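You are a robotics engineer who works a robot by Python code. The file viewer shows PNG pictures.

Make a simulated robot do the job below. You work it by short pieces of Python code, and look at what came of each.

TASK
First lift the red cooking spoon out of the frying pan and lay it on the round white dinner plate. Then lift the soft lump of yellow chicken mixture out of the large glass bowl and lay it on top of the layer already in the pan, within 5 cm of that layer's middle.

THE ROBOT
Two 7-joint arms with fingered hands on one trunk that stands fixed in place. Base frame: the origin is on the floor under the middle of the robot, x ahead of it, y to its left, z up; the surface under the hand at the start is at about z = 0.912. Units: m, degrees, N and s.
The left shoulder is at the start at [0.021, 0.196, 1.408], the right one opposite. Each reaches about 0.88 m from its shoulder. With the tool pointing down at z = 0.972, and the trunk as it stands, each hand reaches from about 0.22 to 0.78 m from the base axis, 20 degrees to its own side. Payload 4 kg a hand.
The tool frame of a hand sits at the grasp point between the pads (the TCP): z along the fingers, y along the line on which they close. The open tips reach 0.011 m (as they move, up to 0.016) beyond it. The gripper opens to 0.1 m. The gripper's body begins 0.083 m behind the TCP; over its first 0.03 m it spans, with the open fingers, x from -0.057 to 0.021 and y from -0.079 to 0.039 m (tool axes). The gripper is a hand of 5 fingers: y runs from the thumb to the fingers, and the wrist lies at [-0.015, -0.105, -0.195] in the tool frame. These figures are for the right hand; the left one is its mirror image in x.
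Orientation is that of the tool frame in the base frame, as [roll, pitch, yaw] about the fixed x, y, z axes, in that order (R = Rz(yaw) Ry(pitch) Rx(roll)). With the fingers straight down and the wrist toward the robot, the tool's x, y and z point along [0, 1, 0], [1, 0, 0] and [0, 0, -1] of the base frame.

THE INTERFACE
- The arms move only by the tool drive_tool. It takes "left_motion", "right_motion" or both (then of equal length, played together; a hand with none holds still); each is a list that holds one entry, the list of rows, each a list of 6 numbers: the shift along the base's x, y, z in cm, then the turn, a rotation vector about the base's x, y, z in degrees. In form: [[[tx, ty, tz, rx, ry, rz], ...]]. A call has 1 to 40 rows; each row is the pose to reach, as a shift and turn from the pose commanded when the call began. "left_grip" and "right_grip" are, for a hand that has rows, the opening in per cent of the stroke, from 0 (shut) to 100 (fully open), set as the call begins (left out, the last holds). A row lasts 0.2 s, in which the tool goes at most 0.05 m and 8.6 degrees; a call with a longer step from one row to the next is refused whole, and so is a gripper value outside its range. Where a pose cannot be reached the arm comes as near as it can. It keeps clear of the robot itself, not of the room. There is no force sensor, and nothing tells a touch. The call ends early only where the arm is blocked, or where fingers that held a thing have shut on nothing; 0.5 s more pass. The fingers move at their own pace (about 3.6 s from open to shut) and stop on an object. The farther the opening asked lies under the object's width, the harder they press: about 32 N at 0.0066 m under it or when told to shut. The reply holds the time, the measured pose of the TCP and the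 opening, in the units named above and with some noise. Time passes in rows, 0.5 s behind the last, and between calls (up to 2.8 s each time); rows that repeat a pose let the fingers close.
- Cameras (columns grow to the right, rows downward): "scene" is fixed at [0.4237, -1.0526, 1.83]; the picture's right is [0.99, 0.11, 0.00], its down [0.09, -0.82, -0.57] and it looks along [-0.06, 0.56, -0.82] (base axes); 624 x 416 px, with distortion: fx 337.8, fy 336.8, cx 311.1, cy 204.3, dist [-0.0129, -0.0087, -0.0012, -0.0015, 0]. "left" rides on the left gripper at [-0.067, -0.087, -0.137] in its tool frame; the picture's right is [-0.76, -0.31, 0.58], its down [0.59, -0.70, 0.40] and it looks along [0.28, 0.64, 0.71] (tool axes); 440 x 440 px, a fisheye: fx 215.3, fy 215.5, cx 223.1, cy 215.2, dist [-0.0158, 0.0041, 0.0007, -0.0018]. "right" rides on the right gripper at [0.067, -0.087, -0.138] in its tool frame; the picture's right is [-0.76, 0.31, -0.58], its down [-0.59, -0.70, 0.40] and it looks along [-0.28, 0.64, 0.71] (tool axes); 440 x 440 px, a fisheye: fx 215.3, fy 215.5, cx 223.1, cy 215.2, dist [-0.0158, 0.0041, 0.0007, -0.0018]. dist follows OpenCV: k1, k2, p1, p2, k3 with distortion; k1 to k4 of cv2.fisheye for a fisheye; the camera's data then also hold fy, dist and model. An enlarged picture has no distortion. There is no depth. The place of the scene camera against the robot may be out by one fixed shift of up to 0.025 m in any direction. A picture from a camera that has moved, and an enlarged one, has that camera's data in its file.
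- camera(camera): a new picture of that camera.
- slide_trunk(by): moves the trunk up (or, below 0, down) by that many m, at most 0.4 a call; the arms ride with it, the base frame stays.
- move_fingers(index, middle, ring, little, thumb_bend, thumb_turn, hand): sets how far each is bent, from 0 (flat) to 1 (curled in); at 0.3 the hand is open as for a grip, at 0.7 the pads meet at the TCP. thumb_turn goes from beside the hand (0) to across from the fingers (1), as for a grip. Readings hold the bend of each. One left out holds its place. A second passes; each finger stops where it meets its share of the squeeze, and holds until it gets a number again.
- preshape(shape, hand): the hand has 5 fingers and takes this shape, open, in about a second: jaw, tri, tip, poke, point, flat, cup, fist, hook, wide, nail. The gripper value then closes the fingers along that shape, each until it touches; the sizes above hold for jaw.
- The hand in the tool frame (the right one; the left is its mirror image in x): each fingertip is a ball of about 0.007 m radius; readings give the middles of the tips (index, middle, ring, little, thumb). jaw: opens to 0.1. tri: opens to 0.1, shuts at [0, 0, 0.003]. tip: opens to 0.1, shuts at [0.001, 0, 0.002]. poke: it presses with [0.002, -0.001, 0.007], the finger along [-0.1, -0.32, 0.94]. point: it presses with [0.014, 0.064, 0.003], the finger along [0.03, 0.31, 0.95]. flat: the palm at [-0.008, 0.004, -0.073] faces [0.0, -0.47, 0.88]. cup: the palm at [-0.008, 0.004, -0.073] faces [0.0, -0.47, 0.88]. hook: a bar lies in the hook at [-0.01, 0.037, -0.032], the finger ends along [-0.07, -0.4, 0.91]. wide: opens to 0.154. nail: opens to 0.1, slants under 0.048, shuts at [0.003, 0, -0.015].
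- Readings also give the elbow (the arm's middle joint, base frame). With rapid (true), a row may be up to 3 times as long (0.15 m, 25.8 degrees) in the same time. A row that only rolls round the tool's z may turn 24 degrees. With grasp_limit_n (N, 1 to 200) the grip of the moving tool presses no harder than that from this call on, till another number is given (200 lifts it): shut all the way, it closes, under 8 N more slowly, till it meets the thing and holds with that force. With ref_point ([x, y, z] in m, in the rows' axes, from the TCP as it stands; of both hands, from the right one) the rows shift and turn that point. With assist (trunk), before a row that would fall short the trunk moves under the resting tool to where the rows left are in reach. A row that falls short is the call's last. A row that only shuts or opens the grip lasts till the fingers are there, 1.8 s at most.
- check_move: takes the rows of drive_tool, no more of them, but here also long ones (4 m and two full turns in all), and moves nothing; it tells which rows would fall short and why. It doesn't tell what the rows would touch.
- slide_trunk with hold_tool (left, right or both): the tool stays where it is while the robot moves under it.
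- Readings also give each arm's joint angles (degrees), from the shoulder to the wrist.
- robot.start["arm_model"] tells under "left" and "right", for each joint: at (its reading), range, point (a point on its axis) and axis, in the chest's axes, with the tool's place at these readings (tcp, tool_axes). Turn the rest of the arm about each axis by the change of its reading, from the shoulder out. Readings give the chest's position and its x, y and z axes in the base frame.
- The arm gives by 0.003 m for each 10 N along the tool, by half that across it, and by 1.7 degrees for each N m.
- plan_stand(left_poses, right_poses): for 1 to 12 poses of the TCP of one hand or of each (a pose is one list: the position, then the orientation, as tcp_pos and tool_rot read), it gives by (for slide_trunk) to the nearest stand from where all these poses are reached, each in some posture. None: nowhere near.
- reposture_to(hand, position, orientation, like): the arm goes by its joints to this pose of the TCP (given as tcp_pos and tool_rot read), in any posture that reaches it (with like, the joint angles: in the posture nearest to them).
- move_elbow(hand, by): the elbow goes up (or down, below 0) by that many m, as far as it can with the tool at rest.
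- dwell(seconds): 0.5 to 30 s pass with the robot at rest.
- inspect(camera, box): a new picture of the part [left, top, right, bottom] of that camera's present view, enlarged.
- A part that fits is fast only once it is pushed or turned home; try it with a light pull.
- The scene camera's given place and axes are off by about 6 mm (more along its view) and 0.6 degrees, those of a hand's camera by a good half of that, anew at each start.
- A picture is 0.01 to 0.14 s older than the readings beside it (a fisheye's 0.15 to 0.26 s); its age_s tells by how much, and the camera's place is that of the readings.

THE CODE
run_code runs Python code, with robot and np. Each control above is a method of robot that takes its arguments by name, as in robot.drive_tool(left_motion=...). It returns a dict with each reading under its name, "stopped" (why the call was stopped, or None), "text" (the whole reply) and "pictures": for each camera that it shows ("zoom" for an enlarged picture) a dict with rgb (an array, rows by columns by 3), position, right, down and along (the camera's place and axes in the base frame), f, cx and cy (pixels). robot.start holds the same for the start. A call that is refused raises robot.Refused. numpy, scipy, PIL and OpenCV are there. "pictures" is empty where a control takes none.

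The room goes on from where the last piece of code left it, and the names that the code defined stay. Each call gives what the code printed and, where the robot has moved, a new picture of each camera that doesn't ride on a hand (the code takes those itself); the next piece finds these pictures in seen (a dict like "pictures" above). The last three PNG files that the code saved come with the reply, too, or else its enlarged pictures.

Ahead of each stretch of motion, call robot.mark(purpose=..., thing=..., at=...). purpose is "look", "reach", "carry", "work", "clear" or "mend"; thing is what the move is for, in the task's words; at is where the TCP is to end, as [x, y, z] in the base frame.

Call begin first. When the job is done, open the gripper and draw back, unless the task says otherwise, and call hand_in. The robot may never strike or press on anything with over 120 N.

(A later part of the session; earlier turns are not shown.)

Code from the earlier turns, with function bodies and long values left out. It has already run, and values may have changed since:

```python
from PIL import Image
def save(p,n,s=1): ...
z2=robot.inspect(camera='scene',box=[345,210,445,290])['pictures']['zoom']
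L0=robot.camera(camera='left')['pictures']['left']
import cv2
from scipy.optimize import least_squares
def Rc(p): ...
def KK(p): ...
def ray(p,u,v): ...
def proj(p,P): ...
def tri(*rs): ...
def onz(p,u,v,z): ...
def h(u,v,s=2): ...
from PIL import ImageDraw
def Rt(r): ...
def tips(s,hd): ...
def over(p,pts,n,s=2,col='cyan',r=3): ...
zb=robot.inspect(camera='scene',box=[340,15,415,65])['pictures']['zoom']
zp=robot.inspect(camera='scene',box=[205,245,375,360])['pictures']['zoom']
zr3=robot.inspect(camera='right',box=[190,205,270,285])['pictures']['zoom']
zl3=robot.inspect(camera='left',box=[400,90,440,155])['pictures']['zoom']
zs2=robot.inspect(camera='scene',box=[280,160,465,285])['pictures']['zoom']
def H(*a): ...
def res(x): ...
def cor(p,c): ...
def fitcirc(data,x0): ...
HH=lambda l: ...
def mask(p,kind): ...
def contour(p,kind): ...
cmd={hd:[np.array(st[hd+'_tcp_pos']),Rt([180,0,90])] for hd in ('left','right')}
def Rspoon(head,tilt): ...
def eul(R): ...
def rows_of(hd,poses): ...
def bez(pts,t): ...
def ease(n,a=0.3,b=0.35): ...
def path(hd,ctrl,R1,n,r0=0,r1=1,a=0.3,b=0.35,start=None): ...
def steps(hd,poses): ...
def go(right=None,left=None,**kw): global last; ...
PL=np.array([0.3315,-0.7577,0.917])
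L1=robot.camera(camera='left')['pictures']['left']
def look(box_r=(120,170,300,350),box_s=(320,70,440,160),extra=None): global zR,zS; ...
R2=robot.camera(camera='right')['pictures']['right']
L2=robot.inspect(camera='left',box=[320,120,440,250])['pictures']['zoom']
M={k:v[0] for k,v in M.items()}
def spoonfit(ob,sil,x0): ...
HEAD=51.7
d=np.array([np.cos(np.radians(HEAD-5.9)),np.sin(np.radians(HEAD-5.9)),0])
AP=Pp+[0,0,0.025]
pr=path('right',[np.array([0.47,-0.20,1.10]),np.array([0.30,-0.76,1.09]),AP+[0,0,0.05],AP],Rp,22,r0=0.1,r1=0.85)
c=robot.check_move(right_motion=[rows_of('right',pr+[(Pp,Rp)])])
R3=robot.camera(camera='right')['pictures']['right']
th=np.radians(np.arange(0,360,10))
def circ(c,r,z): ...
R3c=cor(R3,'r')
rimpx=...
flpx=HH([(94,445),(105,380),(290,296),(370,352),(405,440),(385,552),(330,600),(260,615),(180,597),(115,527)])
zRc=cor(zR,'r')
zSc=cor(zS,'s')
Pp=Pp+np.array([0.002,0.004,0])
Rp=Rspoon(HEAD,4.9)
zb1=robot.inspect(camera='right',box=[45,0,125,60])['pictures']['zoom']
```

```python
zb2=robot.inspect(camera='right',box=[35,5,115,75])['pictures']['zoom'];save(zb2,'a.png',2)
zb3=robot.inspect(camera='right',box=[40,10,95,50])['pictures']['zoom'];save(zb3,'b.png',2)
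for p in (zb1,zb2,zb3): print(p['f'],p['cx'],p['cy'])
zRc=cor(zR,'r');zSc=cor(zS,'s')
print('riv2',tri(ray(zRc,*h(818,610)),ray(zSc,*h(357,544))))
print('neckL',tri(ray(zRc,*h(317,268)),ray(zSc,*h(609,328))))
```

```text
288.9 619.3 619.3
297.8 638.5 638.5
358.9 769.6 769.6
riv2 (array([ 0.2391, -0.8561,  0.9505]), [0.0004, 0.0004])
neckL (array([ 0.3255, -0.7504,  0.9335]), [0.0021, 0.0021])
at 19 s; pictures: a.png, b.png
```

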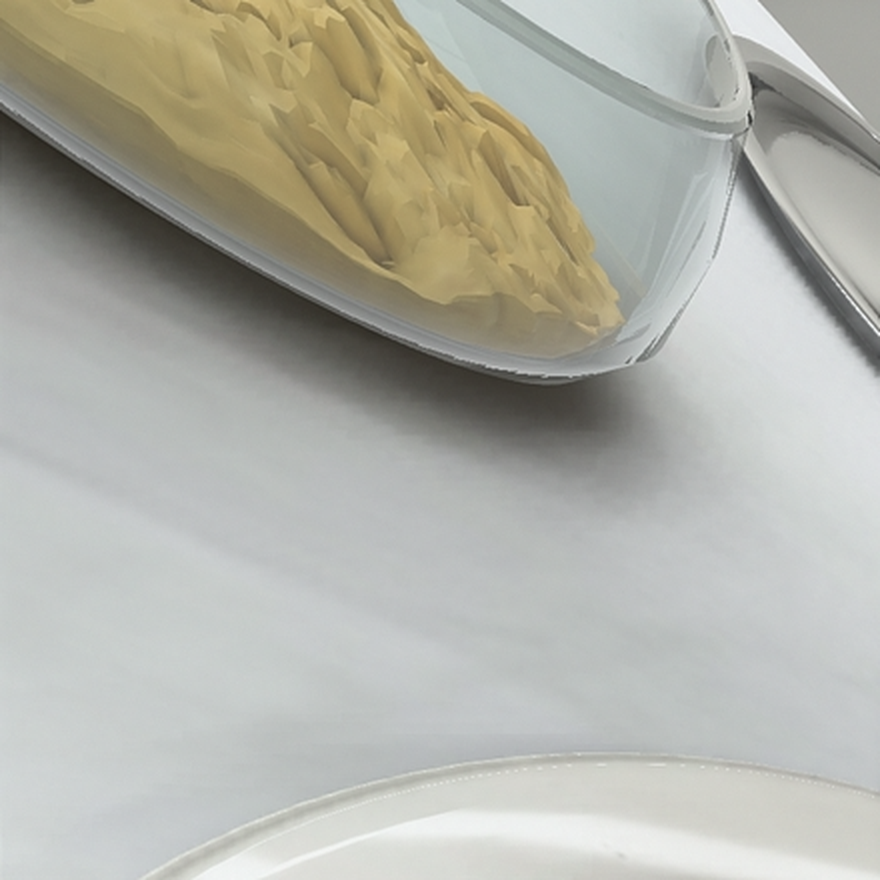

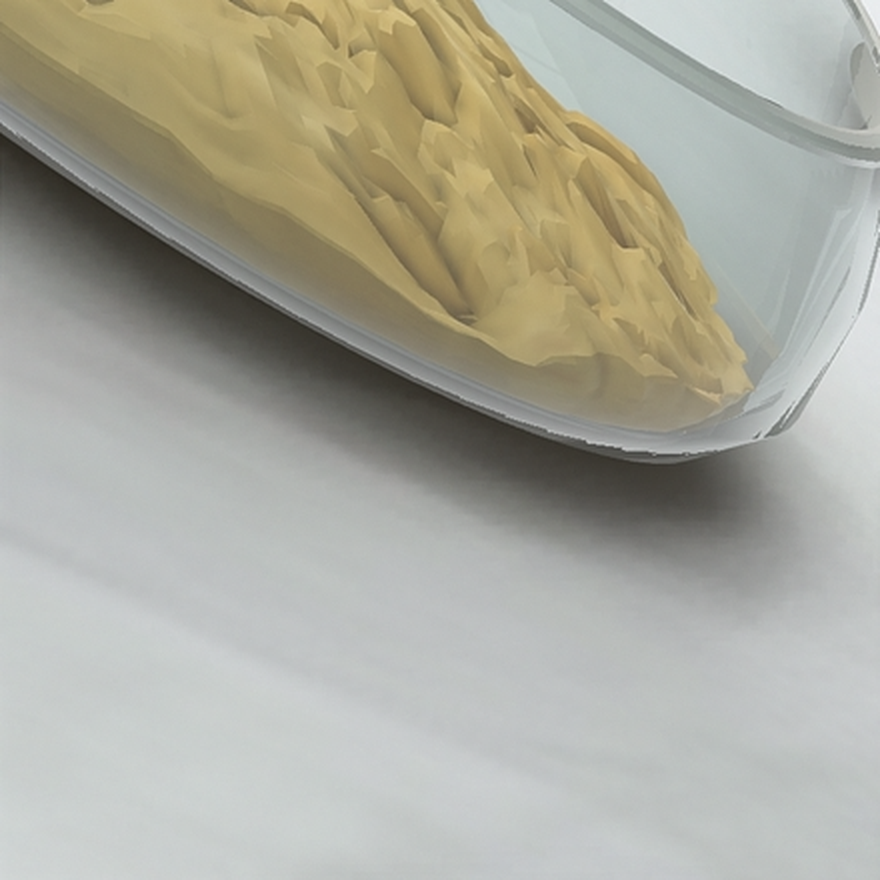

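```python
BC=np.array([0.6099,-0.5912,0])
def rect(p,o,ex,ey,xr,yr,res=0.00025,grid=0.01):
    xs_=np.arange(xr[0],xr[1],res);ys=np.arange(yr[1],yr[0],-res)
    X,Y=np.meshgrid(xs_,ys);P=o+X.reshape(-1,1)*ex+Y.reshape(-1,1)*ey
    uv=proj(p,P).astype(np.float32).reshape(*X.shape,2)
    im=Image.fromarray(cv2.remap(p['rgb'],uv[...,0],uv[...,1],cv2.INTER_CUBIC));d=ImageDraw.Draw(im)
    if grid:
        for gx in np.arange(np.ceil(xr[0]/grid),xr[1]/grid)*grid:
            d.text(((gx-xr[0])/res-8,2),'%d'%round(gx*100),fill='red')
            for gy in np.arange(np.ceil(yr[0]/grid),yr[1]/grid)*grid:
                u,v=(gx-xr[0])/res,(yr[1]-gy)/res;d.ellipse([u-1,v-1,u+1,v+1],fill='blue')
        for gy in np.arange(np.ceil(yr[0]/grid),yr[1]/grid)*grid: d.text((2,(yr[1]-gy)/res-5),'%d'%round(gy*100),fill='red')
    return im
def side(p,c=None,xr=(-.11,.11),zr_=(0.87,1.03)):
    c=BC if c is None else c
    v=c-p['position'];v[2]=0;v/=np.linalg.norm(v)
    return rect(p,np.array([c[0],c[1],0]),np.array([v[1],-v[0],0]),np.array([0,0,1.]),xr,zr_,res=0.0002)
def top(p,z,c=None,r=.11):
    c=BC if c is None else c
    return rect(p,np.array([c[0],c[1],z]),np.array([1.,0,0]),np.array([0,1.,0]),(-r,r),(-r,r))
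side(cor(zb1,'r')).save('a.png');side(cor(zl3,'l'),zr_=(0.84,1.08)).save('b.png');top(cor(z2,'s'),0.928).save('c.png')
print(zb1['position'])
```

```text
[ 0.2717 -0.6872  1.0714]
at 19 s; pictures: a.png, b.png, c.png
```

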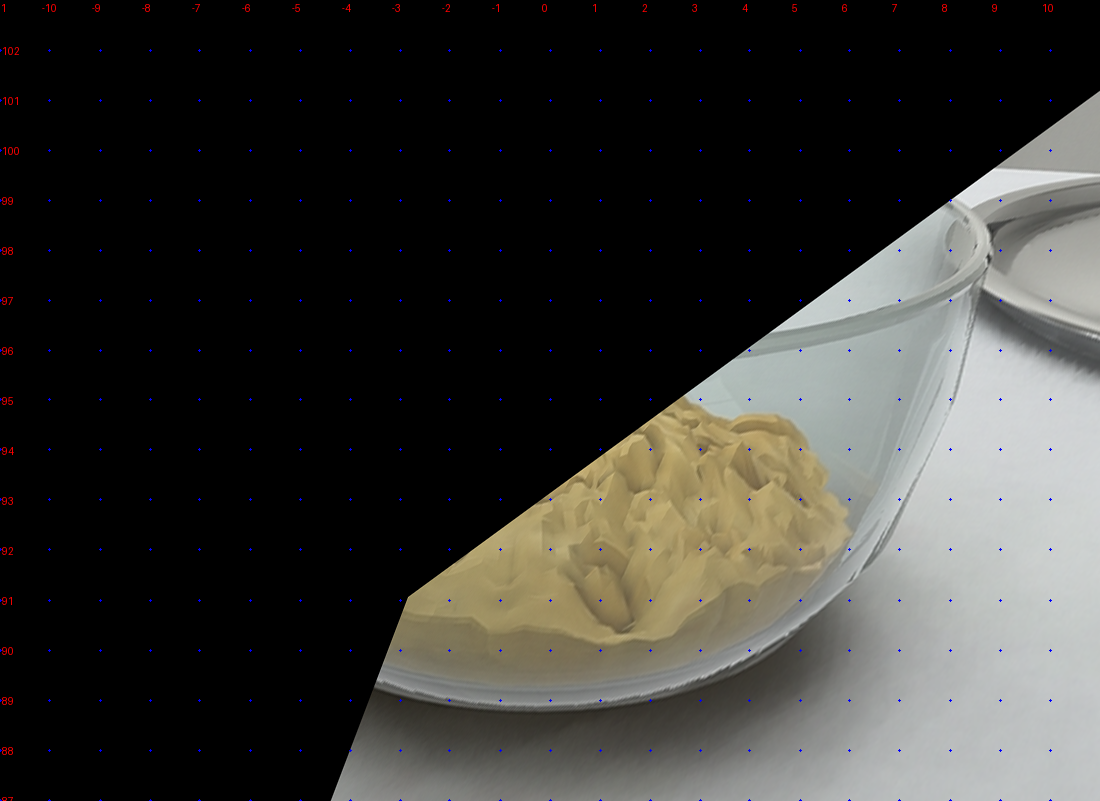

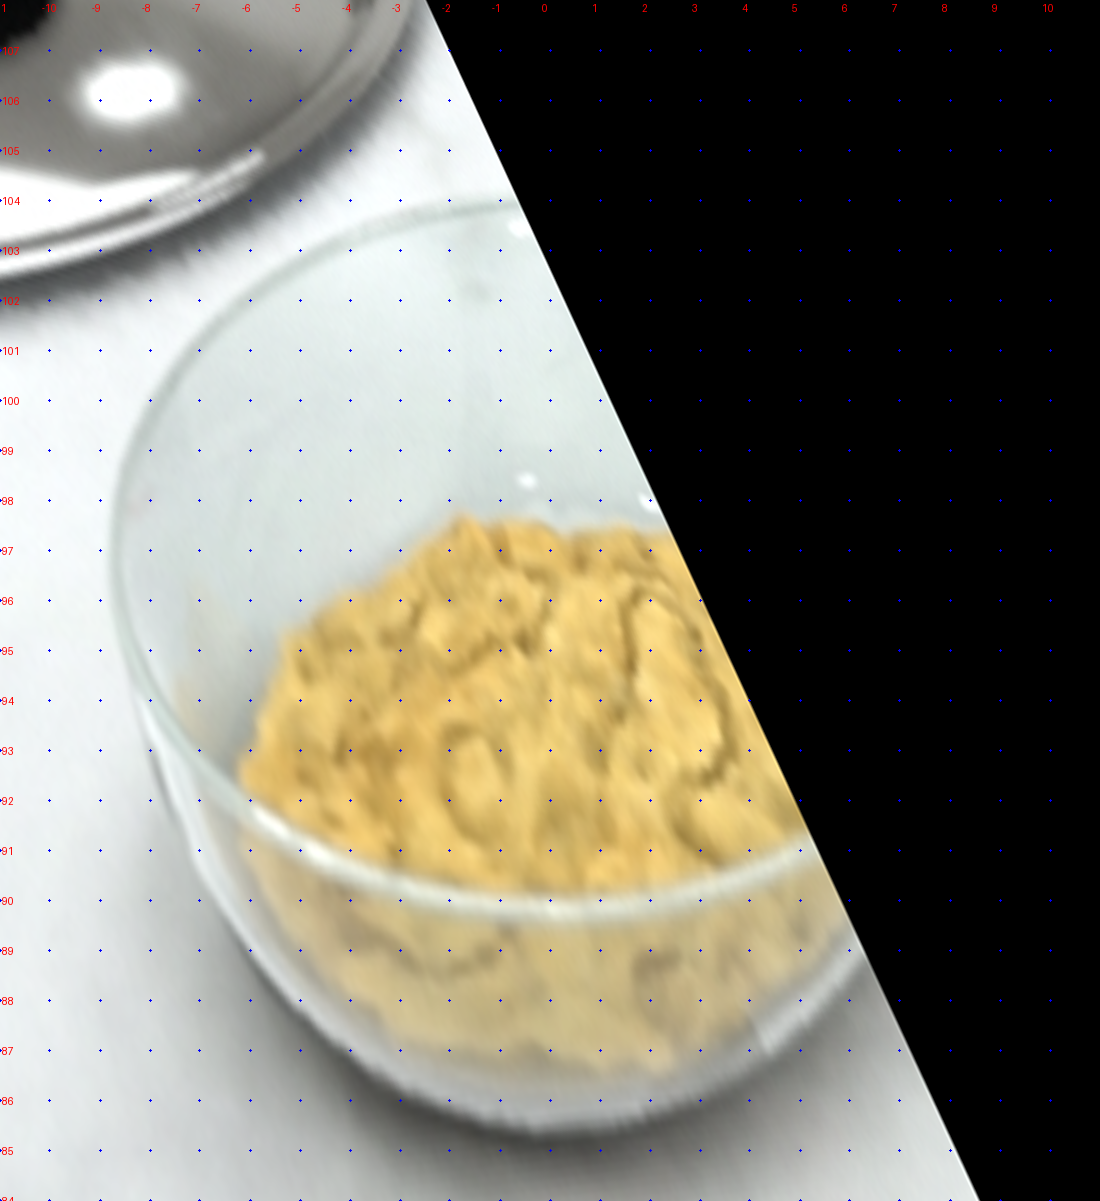

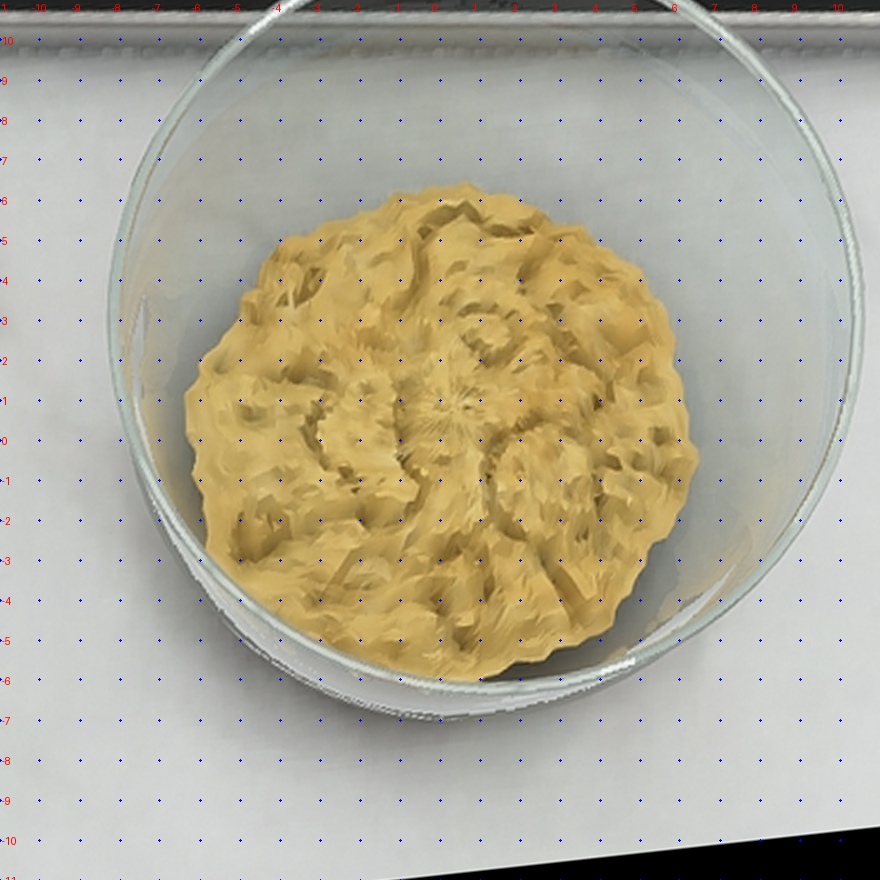

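```python
Pq=Pp-[0,0,0.003]
Rq=Rspoon(HEAD,4.5)
robot.mark(purpose='carry',thing='red cooking spoon',at=[float(v) for v in Pq])
last=None
import io,contextlib
def brief():
    print('stopped',last['stopped'],'t',last['clock'],'tcp',last['right_tcp_pos'],last['right_tool_rot'],'gap',last['right_finger_gap'],last['right_shape'],last['right_bend'],'\n tips',last['right_fingertips'],'\n joints',last['right_joint angles'],'elbow',last['right_elbow'])
def q(**k):
    with contextlib.redirect_stdout(io.StringIO()): go(**k)
    brief()
q(right=[(Pq,Rq)])
U2=Pq+np.array([0.012,0.008,0.075])
robot.mark(purpose='clear',thing='red cooking spoon',at=[float(v) for v in U2])
q(right=[(Pq,Rq)]+path('right',[Pq+[0,0,0.045],U2],Rspoon(HEAD,3),6,a=0.45,b=0.3,r0=0.4),right_grip=42)
look(box_r=(100,150,290,340),box_s=(205,245,375,375))
```

```text
stopped None t 19.9 tcp [0.2896, -0.8011, 0.936] [-179.9, 4.7, 51.6] gap 0.0132 jaw [0.66, 0.65, 0.65, 0.68, 0.64, 1.0] 
 tips [[0.0071, 0.0147, 0.0027], [-0.0097, 0.0126, 0.0048], [-0.0274, 0.015, -0.0002], [-0.043, 0.0115, -0.0106], [0.0012, -0.0137, 0.0026]] 
 joints [36.7, 79.8, -93.6, 45.0, 155.8, -10.5, -37.1] elbow [0.0747, -0.5276, 1.3347]
stopped None t 22.9 tcp [0.3004, -0.7913, 1.0105] [179.9, 3.1, 51.7] gap 0.0432 jaw [0.53, 0.53, 0.53, 0.53, 0.53, 1.0] 
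 tips [[0.0057, 0.0284, 0.0039], [-0.0111, 0.0278, 0.0048], [-0.0275, 0.0278, 0.0], [-0.0422, 0.0296, -0.0121], [-0.0001, -0.0288, 0.0033]] 
 joints [47.4, 91.3, -93.0, 60.3, 113.6, -14.9, 0.4] elbow [0.0367, -0.5408, 1.3934]
at 23 s; pictures: scene, a.png, b.png
```

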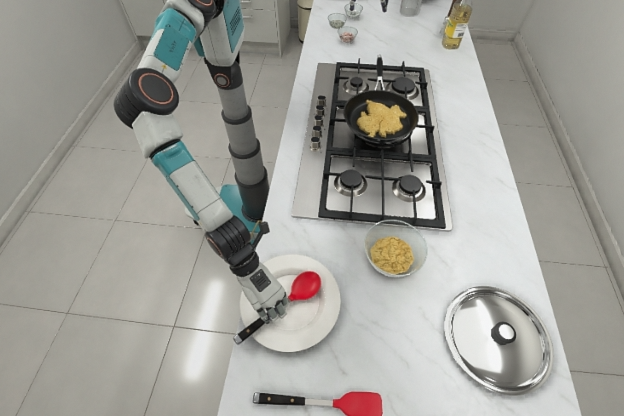

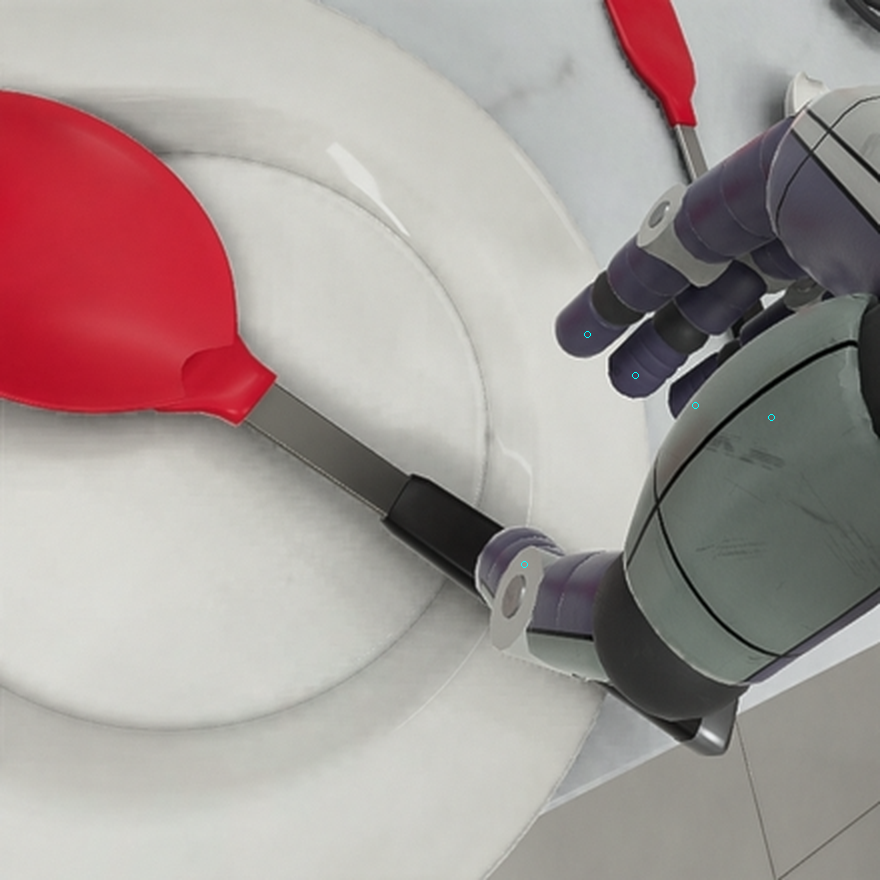

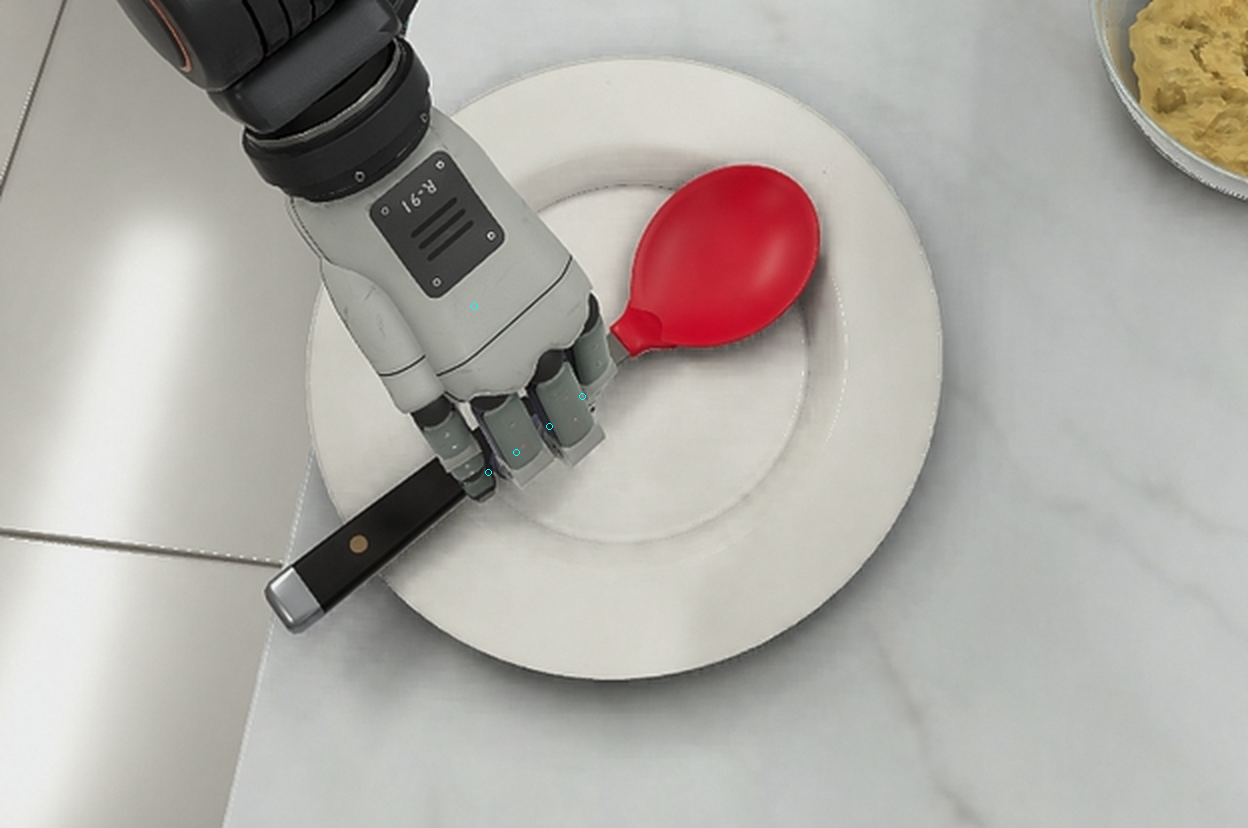

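```python
RL=Rspoon(60,0)
GL=BC+RL[:,0]*0.008;GL[2]=0.93
AL=GL.copy();AL[2]=1.008
pr=path('right',[np.array([0.36,-0.75,1.06]),AL+[-0.03,-0.02,0.075],AL],RL,13,r1=0.85)
print(steps('right',pr))
TP=np.array([0.577,-0.053,0.99])
c=robot.check_move(right_motion=[rows_of('right',pr+[(GL,RL),(GL+[0,0,.15],RL),(TP+[0,0,.1],Rspoon(85,0)),(TP,Rspoon(85,0))])]);print(c['text'])
assert c['text'].startswith('every row')
robot.mark(purpose='reach',thing='soft lump of yellow chicken mixture',at=[float(v) for v in GL])
last=robot.preshape(shape='wide',hand='right');brief()
q(right=pr,right_grip=74)
R4=robot.camera(camera='right')['pictures']['right']
look(box_r=(100,150,290,340),box_s=(330,180,450,290),extra=circ(BC,0.0865,0.981))
over(cor(R4,'r'),circ(BC,0.0865,0.981),'c.png')
```

```text
(np.float64(0.039877880947318464), np.float64(1.042172781332216))
right hand would fall short: row 14 (row 14: the arm is stretched; short by 0.009 m and 0.0 degrees; another posture of the arm reaches the last pose; with assist the robot looks for a place from which the rows are in reach)
right fingertips at the last pose, as now bent (base frame): [[0.607, -0.049, 0.986], [0.605, -0.066, 0.986], [0.604, -0.082, 0.99], [0.604, -0.097, 1.002], [0.549, -0.05, 0.987]]
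Traceback (most recent call last):
  File "code26", line 9, in <module>
    assert c['text'].startswith('every row')
           ~~~~~~~~~~~~~~~~~~~~^^^^^^^^^^^^^
AssertionError
at 23 s; pictures: scene
```

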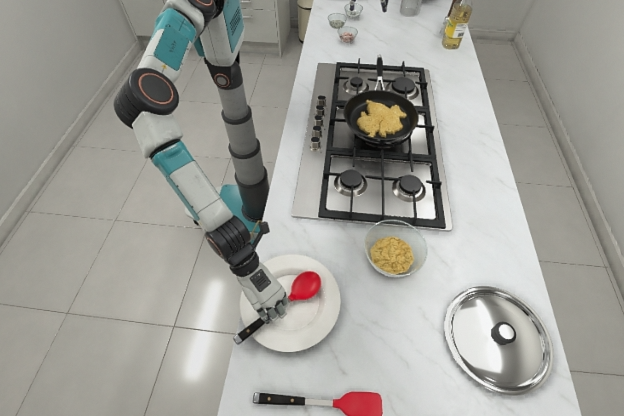

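```python
for hd in (40,45,50,55,60,70):
    R_=Rspoon(hd,0);g=BC+R_[:,0]*0.008;g[2]=0.925
    print(hd,robot.check_move(right_motion=[rows_of('right',[(g+[0,0,.1],R_),(g,R_)])])['text'].split('\n')[0])
    w=g+R_@[-0.015,-0.105,-0.195];print('   wrist dist',np.linalg.norm(w-[0.021,-0.196,1.408]),np.linalg.norm(w-[0.021,-0.196,1.308]))
g=GL.copy();g[2]=0.925
print(robot.plan_stand(right_poses=[[*map(float,g),*map(float,eul(RL))],[*map(float,TP+[0,0,.1]),*map(float,eul(Rspoon(90,0)))],[*map(float,TP),*map(float,eul(Rspoon(90,0)))]])['text'])
```

```text
40 right hand would fall short: row 2 (row 2: the arm is stretched; short by 0.02 m and 0.0 degrees; the last pose is in reach with the trunk moved by -0.15 m; with assist the robot looks for a place from which the rows are in reach)
   wrist dist 0.6716967127695951 0.6352766908564174
45 right hand would fall short: row 2 (row 2: the arm is stretched; short by 0.013 m and 0.0 degrees; the last pose is in reach with the trunk moved by -0.15 m; with assist the robot looks for a place from which the rows are in reach)
   wrist dist 0.6700412847907098 0.63352610311177
50 right hand would fall short: row 2 (row 2: the arm is stretched; short by 0.012 m and 0.0 degrees; the last pose is in reach with the trunk moved by -0.15 m; with assist the robot looks for a place from which the rows are in reach)
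   wrist dist 0.6692241137532933 0.6326617693751384
55 right hand would fall short: row 2 (row 2: the arm is stretched; short by 0.012 m and 0.0 degrees; the last pose is in reach with the trunk moved by -0.15 m; with assist the robot looks for a place from which the rows are in reach)
   wrist dist 0.6692544929790765 0.6326939041690546
60 right hand would fall short: row 2 (row 2: the arm is stretched; short by 0.015 m and 0.0 degrees; the last pose is in reach with the trunk moved by -0.15 m; with assist the robot looks for a place from which the rows are in reach)
   wrist dist 0.6701320763054404 0.6336221268969706
70 right hand would fall short: row 2 (row 2: the arm is stretched; short by 0.024 m and 0.0 degrees; the last pose is in reach with the trunk moved by -0.05 m; with assist the robot looks for a place from which the rows are in reach)
   wrist dist 0.6743795515907677 0.6381126699915658
by: -0.3
at 23 s; pictures: scene
```

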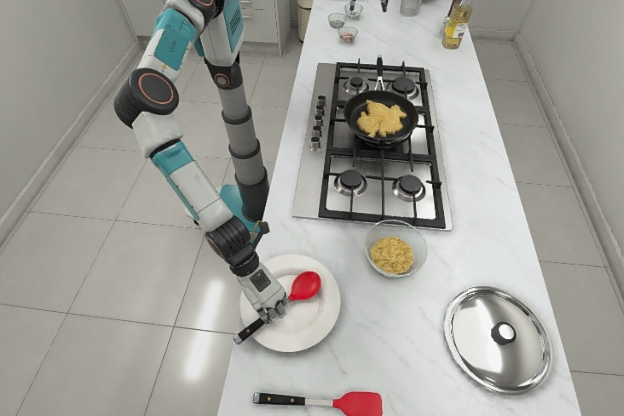

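```python
ph,e=tri(ray(cor(zb,'s'),*h(650,660)),ray(cor(L1,'l'),*h(519,540)),ray(cor(L0,'l'),*h(327,667)));print('pan handle end',ph,e)
assert ph[2]<1.07
robot.mark(purpose='reach',thing='soft lump of yellow chicken mixture',at=[float(v) for v in GL])
last=robot.slide_trunk(by=-0.13,hold_tool='right');print(last['text'])
cmd['left'][0]=cmd['left'][0]-[0,0,0.13]
c=robot.check_move(right_motion=[rows_of('right',pr+[(GL-[0,0,.005],RL),(GL+[0,0,.15],RL),(TP+[0,0,.1],Rspoon(85,0)),(TP,Rspoon(85,0))])]);print(c['text'])
print(cmd['right'][0])
```

```text
pan handle end [0.5557 0.25   1.0494] [0.0011, 0.0008, 0.0013]
clock: 25.5
left_tcp_pos: [0.4875, 0.2015, 1.1213]
left_tool_rot: [180.0, 0.1, 90.1]
left_finger_gap: 0.0997
left_shape: jaw
left_bend: [0.3, 0.3, 0.3, 0.3, 0.3, 0.98]
left_fingertips: [[-0.0057, 0.0553, 0.0004], [0.0114, 0.0566, 0.0033], [0.0284, 0.0586, 0.0001], [0.0432, 0.0528, -0.0201], [0.0002, -0.0582, 0.0027]]
left_joint angles: [60.5, 53.9, -45.1, 125.5, 52.9, -95.7, 54.5]
left_elbow: [0.2256, 0.4634, 1.184]
right_tcp_pos: [0.3011, -0.7919, 1.0114]
right_tool_rot: [179.9, 3.1, 51.7]
right_finger_gap: 0.0432
right_shape: jaw
right_bend: [0.53, 0.53, 0.53, 0.53, 0.53, 1.0]
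right_fingertips: [[0.0057, 0.0284, 0.0039], [-0.0111, 0.0278, 0.0048], [-0.0275, 0.0278, 0.0], [-0.0422, 0.0296, -0.0121], [-0.0001, -0.0288, 0.0033]]
right_joint angles: [50.4, 104.7, -77.5, 72.3, 100.0, -30.6, 8.5]
right_elbow: [-0.0114, -0.5365, 1.3195]
trunk travel left (down, up): [-0.475, 0.272]
chest position: [0.0087, -0.0005, 1.2785]
chest axes: [[0.9996, 0.0001, -0.0281], [-0.0001, 1.0, 0.0001], [0.0281, -0.0001, 0.9996]]
every row is in reach
right fingertips at the last pose, as now bent (base frame): [[0.606, -0.048, 0.986], [0.604, -0.065, 0.986], [0.603, -0.081, 0.99], [0.604, -0.096, 1.002], [0.549, -0.049, 0.987]]
[ 0.3002 -0.7923  1.011 ]
at 26 s; pictures: scene
```

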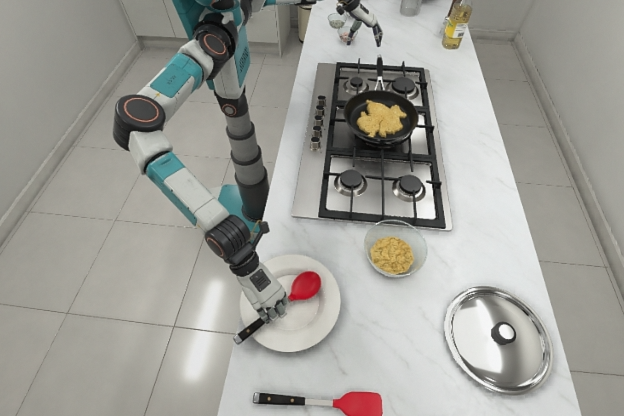

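```python
robot.mark(purpose='reach',thing='soft lump of yellow chicken mixture',at=[float(v) for v in GL])
last=robot.preshape(shape='wide',hand='right');brief()
q(right=pr,right_grip=74)
R4=robot.camera(camera='right')['pictures']['right']
look(box_r=(100,150,290,340),box_s=(330,180,450,290),extra=circ(BC,0.0865,0.981))
over(cor(R4,'r'),circ(BC,0.0865,0.981),'c.png')
print(cmd['right'][0])
```

```text
stopped None t 26.4 tcp [0.3025, -0.7911, 1.0114] [179.9, 3.1, 51.7] gap 0.1521 wide [0.12, 0.14, 0.15, 0.01, 0.01, 1.0] 
 tips [[0.0069, 0.0807, -0.0194], [-0.0108, 0.0821, -0.0152], [-0.0268, 0.0794, -0.0148], [-0.0472, 0.0721, -0.0376], [0.0, -0.0842, -0.0129]] 
 joints [50.4, 104.6, -77.5, 72.3, 100.0, -30.5, 8.5] elbow [-0.0114, -0.5365, 1.3195]
stopped None t 29.5 tcp [0.6139, -0.5834, 1.0075] [180.0, 0.0, 59.8] gap 0.1133 wide [0.27, 0.26, 0.26, 0.21, 0.05, 1.0] 
 tips [[0.006, 0.0627, -0.0039], [-0.0106, 0.0644, -0.0001], [-0.0274, 0.0646, -0.0026], [-0.0434, 0.0598, -0.0245], [0.0009, -0.0637, 0.0002]] 
 joints [63.4, 61.1, -55.4, 60.0, 56.6, -58.2, 29.5] elbow [0.203, -0.4867, 1.204]
[ 0.6139 -0.5843  1.008 ]
at 30 s; pictures: scene, a.png, b.png, c.png
```

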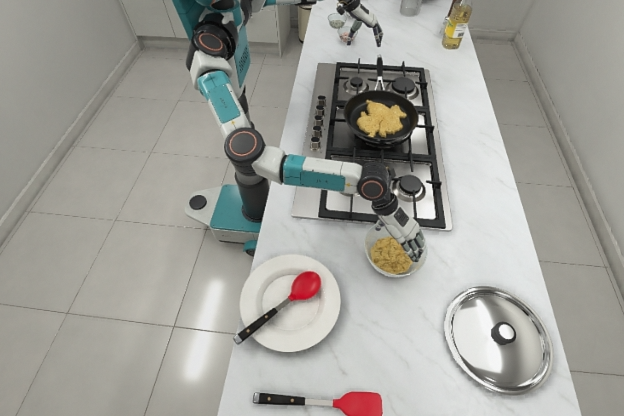

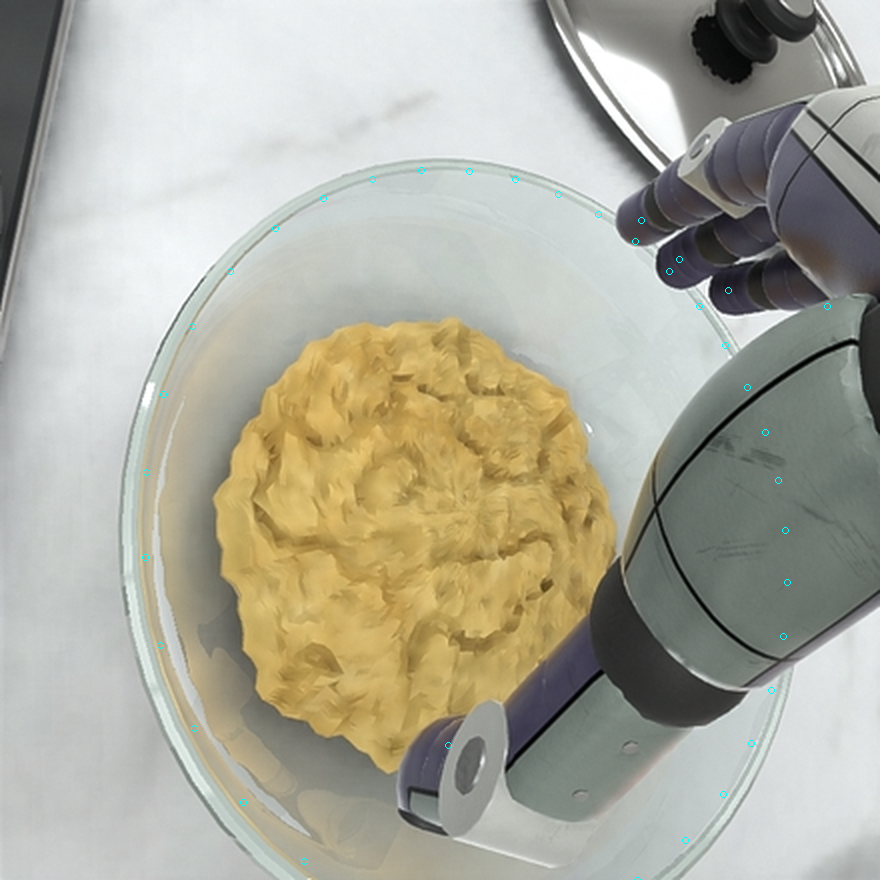

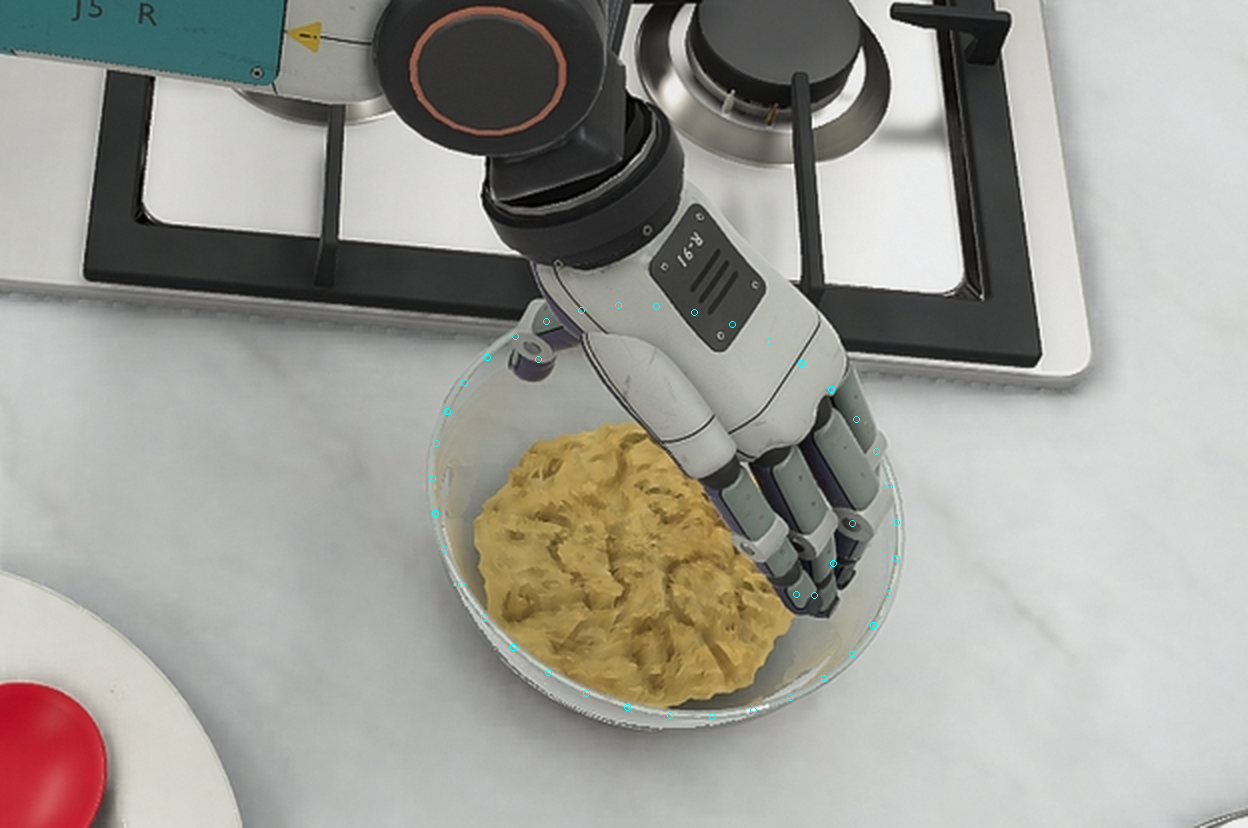

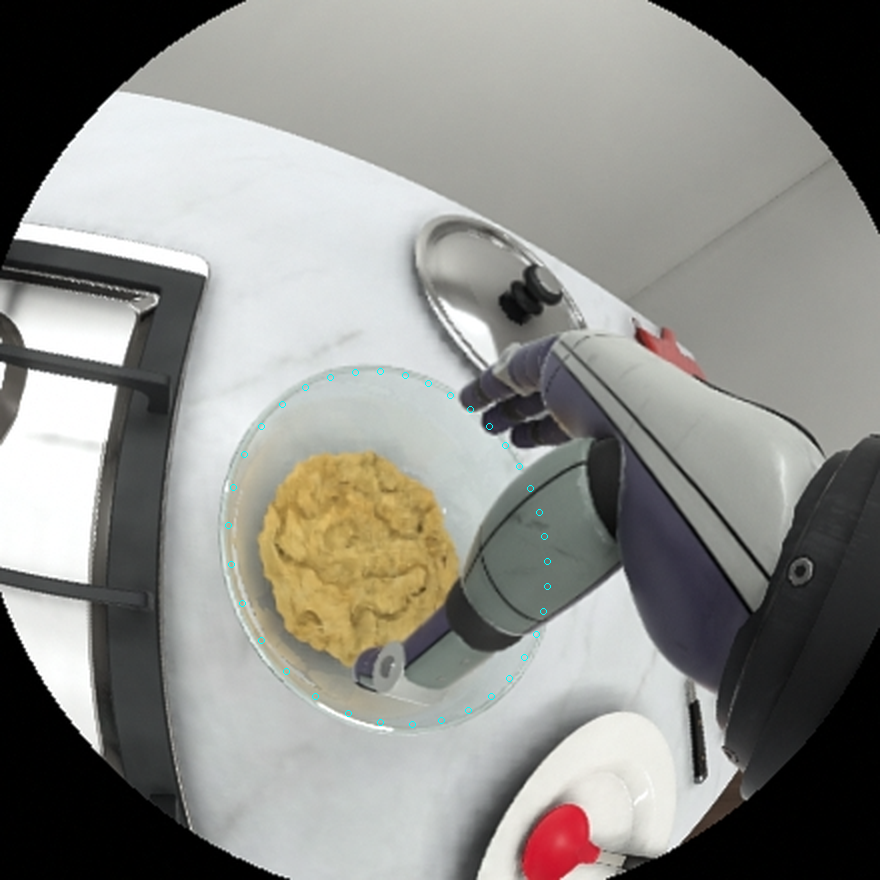

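```python
zRc=cor(zR,'r');R4c=cor(R4,'r');zSc=cor(zS,'s')
zR_bowl,zS_bowl=zR,zS
rp=HH([(440,162),(330,188),(230,258),(150,395),(126,520),(146,690),(200,800),(262,872),(560,187),(610,215),(735,350),(786,690),(745,800),(700,865)])
sp_=HH([(750,397),(567,560),(982,600),(800,763),(640,424),(900,450),(640,700),(930,720)])
print('scene+hand',fitcirc([(cor(zs2,'s'),sp_),(zRc,rp)],[.61,-.59,.98,.087]))
for z in (0.978,0.982,0.986):
    s=least_squares(lambda x:[np.hypot(*(onz(cor(zs2,'s'),*uv,z)[:2]-x[:2]))-x[2] for uv in sp_],[.61,-.59,.087]);print('scene',z,s.x,np.abs(s.fun).max())
    s=least_squares(lambda x:[np.hypot(*(onz(zRc,*uv,z)[:2]-x[:2]))-x[2] for uv in rp],[.61,-.59,.087]);print('hand ',z,s.x,np.abs(s.fun).max())
print('cam',zR['position'],cmd['right'][0]+RL@[0.067,-0.087,-0.138])
print('lump top',tri(ray(cor(z2,'s'),297,221),ray(zRc,*h(463,510))),tri(ray(cor(zr3,'r'),*h(487,482)),ray(zRc,*h(463,510))))
top(zRc,0.929).save('a.png')
```

```text
scene+hand (array([ 0.6085, -0.5907,  0.9831,  0.0885]), np.float64(0.002023817370453901))
scene 0.978 [ 0.6107 -0.5885  0.0882] 0.0004520683449085461
hand  0.978 [ 0.6089 -0.5939  0.0918] 0.0006383762913155372
scene 0.982 [ 0.6099 -0.5907  0.0878] 0.00044995551980077375
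hand  0.982 [ 0.608  -0.5912  0.0896] 0.0006231510459780848
scene 0.986 [ 0.609  -0.5929  0.0873] 0.00044783853621048475
hand  0.986 [ 0.6072 -0.5886  0.0875] 0.0006079258847930119
cam [ 0.5734 -0.4835  1.1453] [ 0.5721 -0.4827  1.146 ]
lump top (array([ 0.6093, -0.5904,  0.9397]), [0.0003, 0.0003]) (array([ 0.6081, -0.5876,  0.9485]), [0.0015, 0.0015])
at 30 s; pictures: a.png
```

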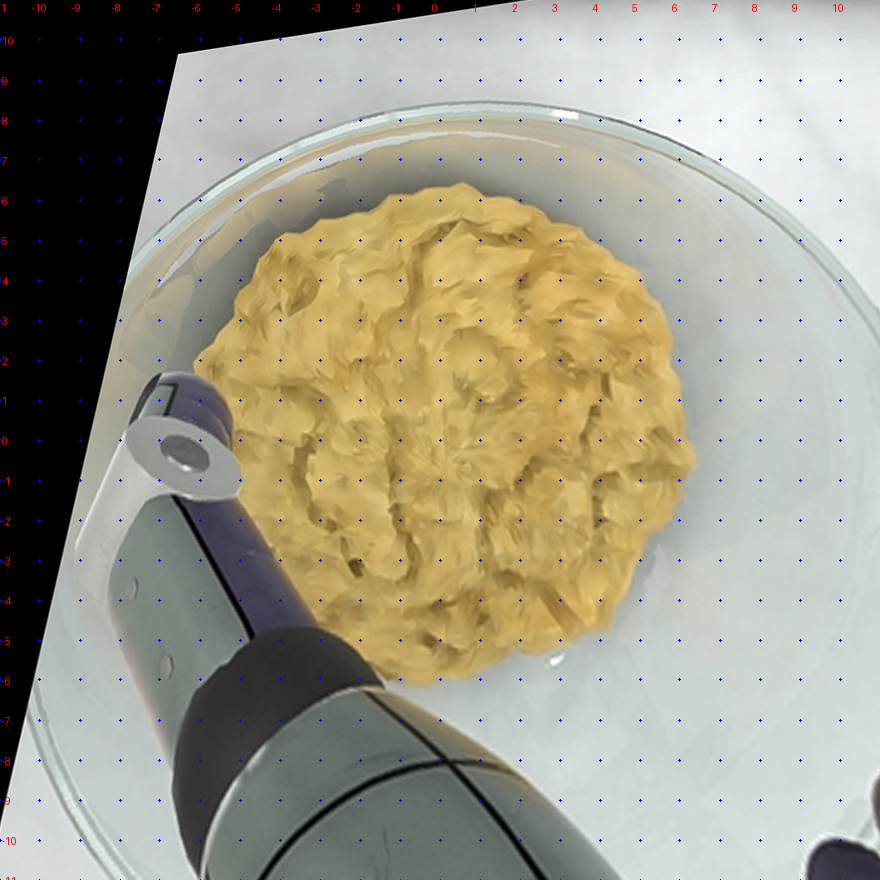

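```python
LC=np.array([0.608,-0.589,0])
GL=LC+RL[:,0]*0.0095;GL[2]=0.931
def atz(p,z): return np.array([p[0],p[1],z])
robot.mark(purpose='reach',thing='soft lump of yellow chicken mixture',at=[float(v) for v in GL])
q(right=path('right',[atz(GL,0.98),atz(GL,0.945)],RL,6,a=0.3,b=0.5))
look(box_r=(100,150,290,340),box_s=(345,200,445,290),extra=circ(BC,0.0878,0.982))
```

```text
stopped None t 31.2 tcp [0.6152, -0.5795, 0.9452] [180.0, 0.0, 60.0] gap 0.1139 wide [0.27, 0.26, 0.27, 0.21, 0.04, 1.0] 
 tips [[0.006, 0.0627, -0.0039], [-0.0106, 0.0644, -0.0001], [-0.0259, 0.0622, -0.0032], [-0.0434, 0.0598, -0.0245], [-0.0019, -0.0625, -0.0006]] 
 joints [58.1, 58.1, -55.5, 55.8, 55.3, -51.2, 30.2] elbow [0.2065, -0.4764, 1.1801]
at 31 s; pictures: scene, a.png, b.png
```

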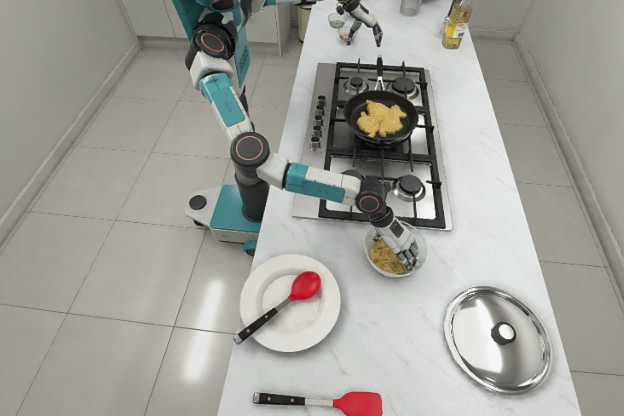

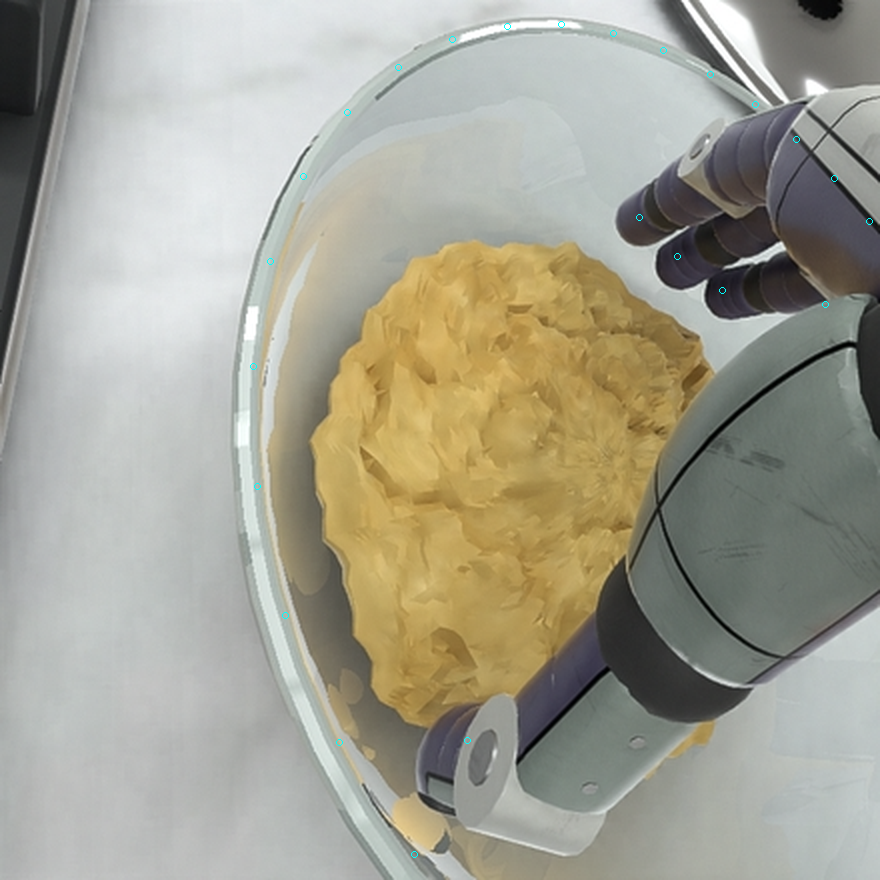

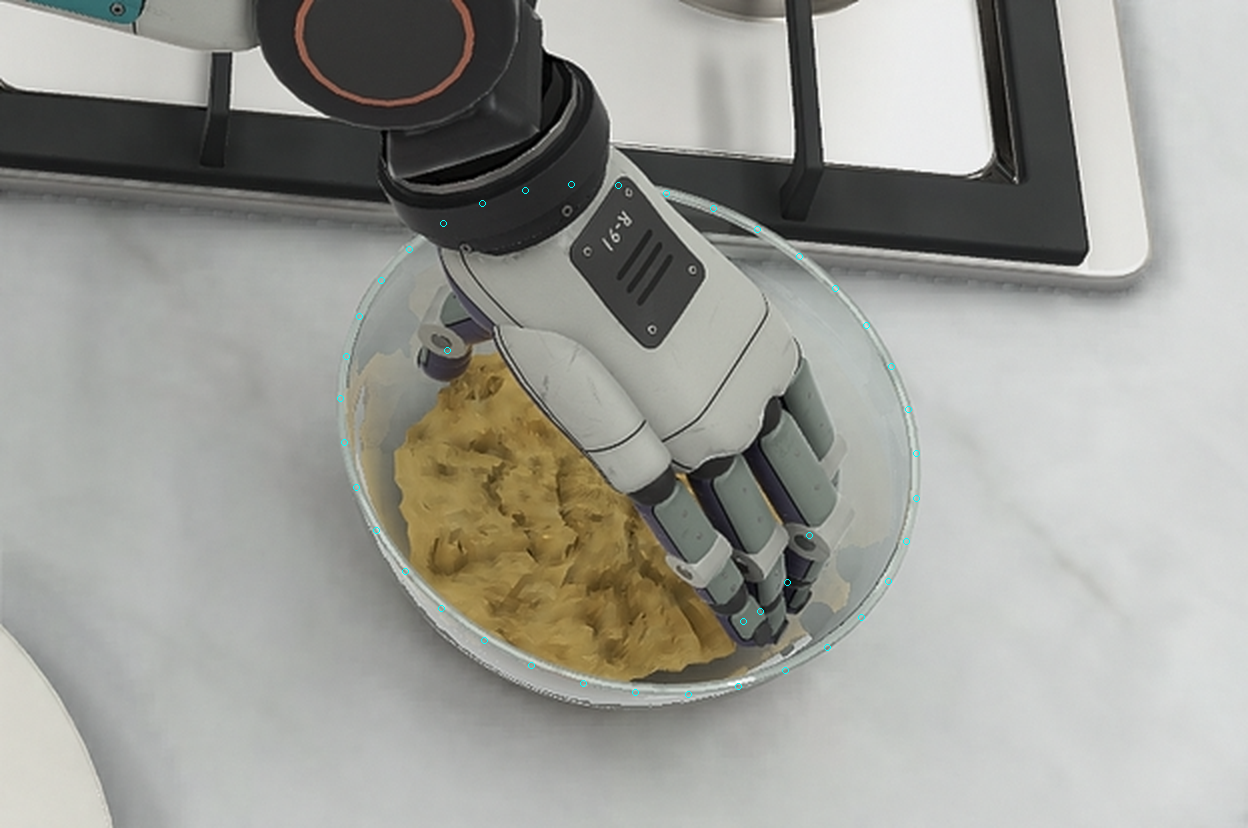

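```python
q(right=[(atz(GL,z),RL) for z in (0.9425,0.940,0.938)],right_grip=60,grasp_limit_n=10)
look(box_r=(100,150,290,340),box_s=(345,200,445,290),extra=circ(BC,0.0878,0.982))
```

```text
stopped None t 32.4 tcp [0.6144, -0.5804, 0.9386] [-179.8, -0.1, 60.0] gap 0.0915 wide [0.33, 0.34, 0.35, 0.36, 0.34, 0.99] 
 tips [[0.006, 0.0524, 0.0012], [-0.0114, 0.0523, 0.0033], [-0.0262, 0.0518, 0.0004], [-0.043, 0.0501, -0.0186], [-0.0018, -0.0522, 0.0024]] 
 joints [57.5, 57.7, -55.5, 55.0, 55.4, -50.6, 30.0] elbow [0.2073, -0.4712, 1.1787]
at 33 s; pictures: scene, a.png, b.png
```

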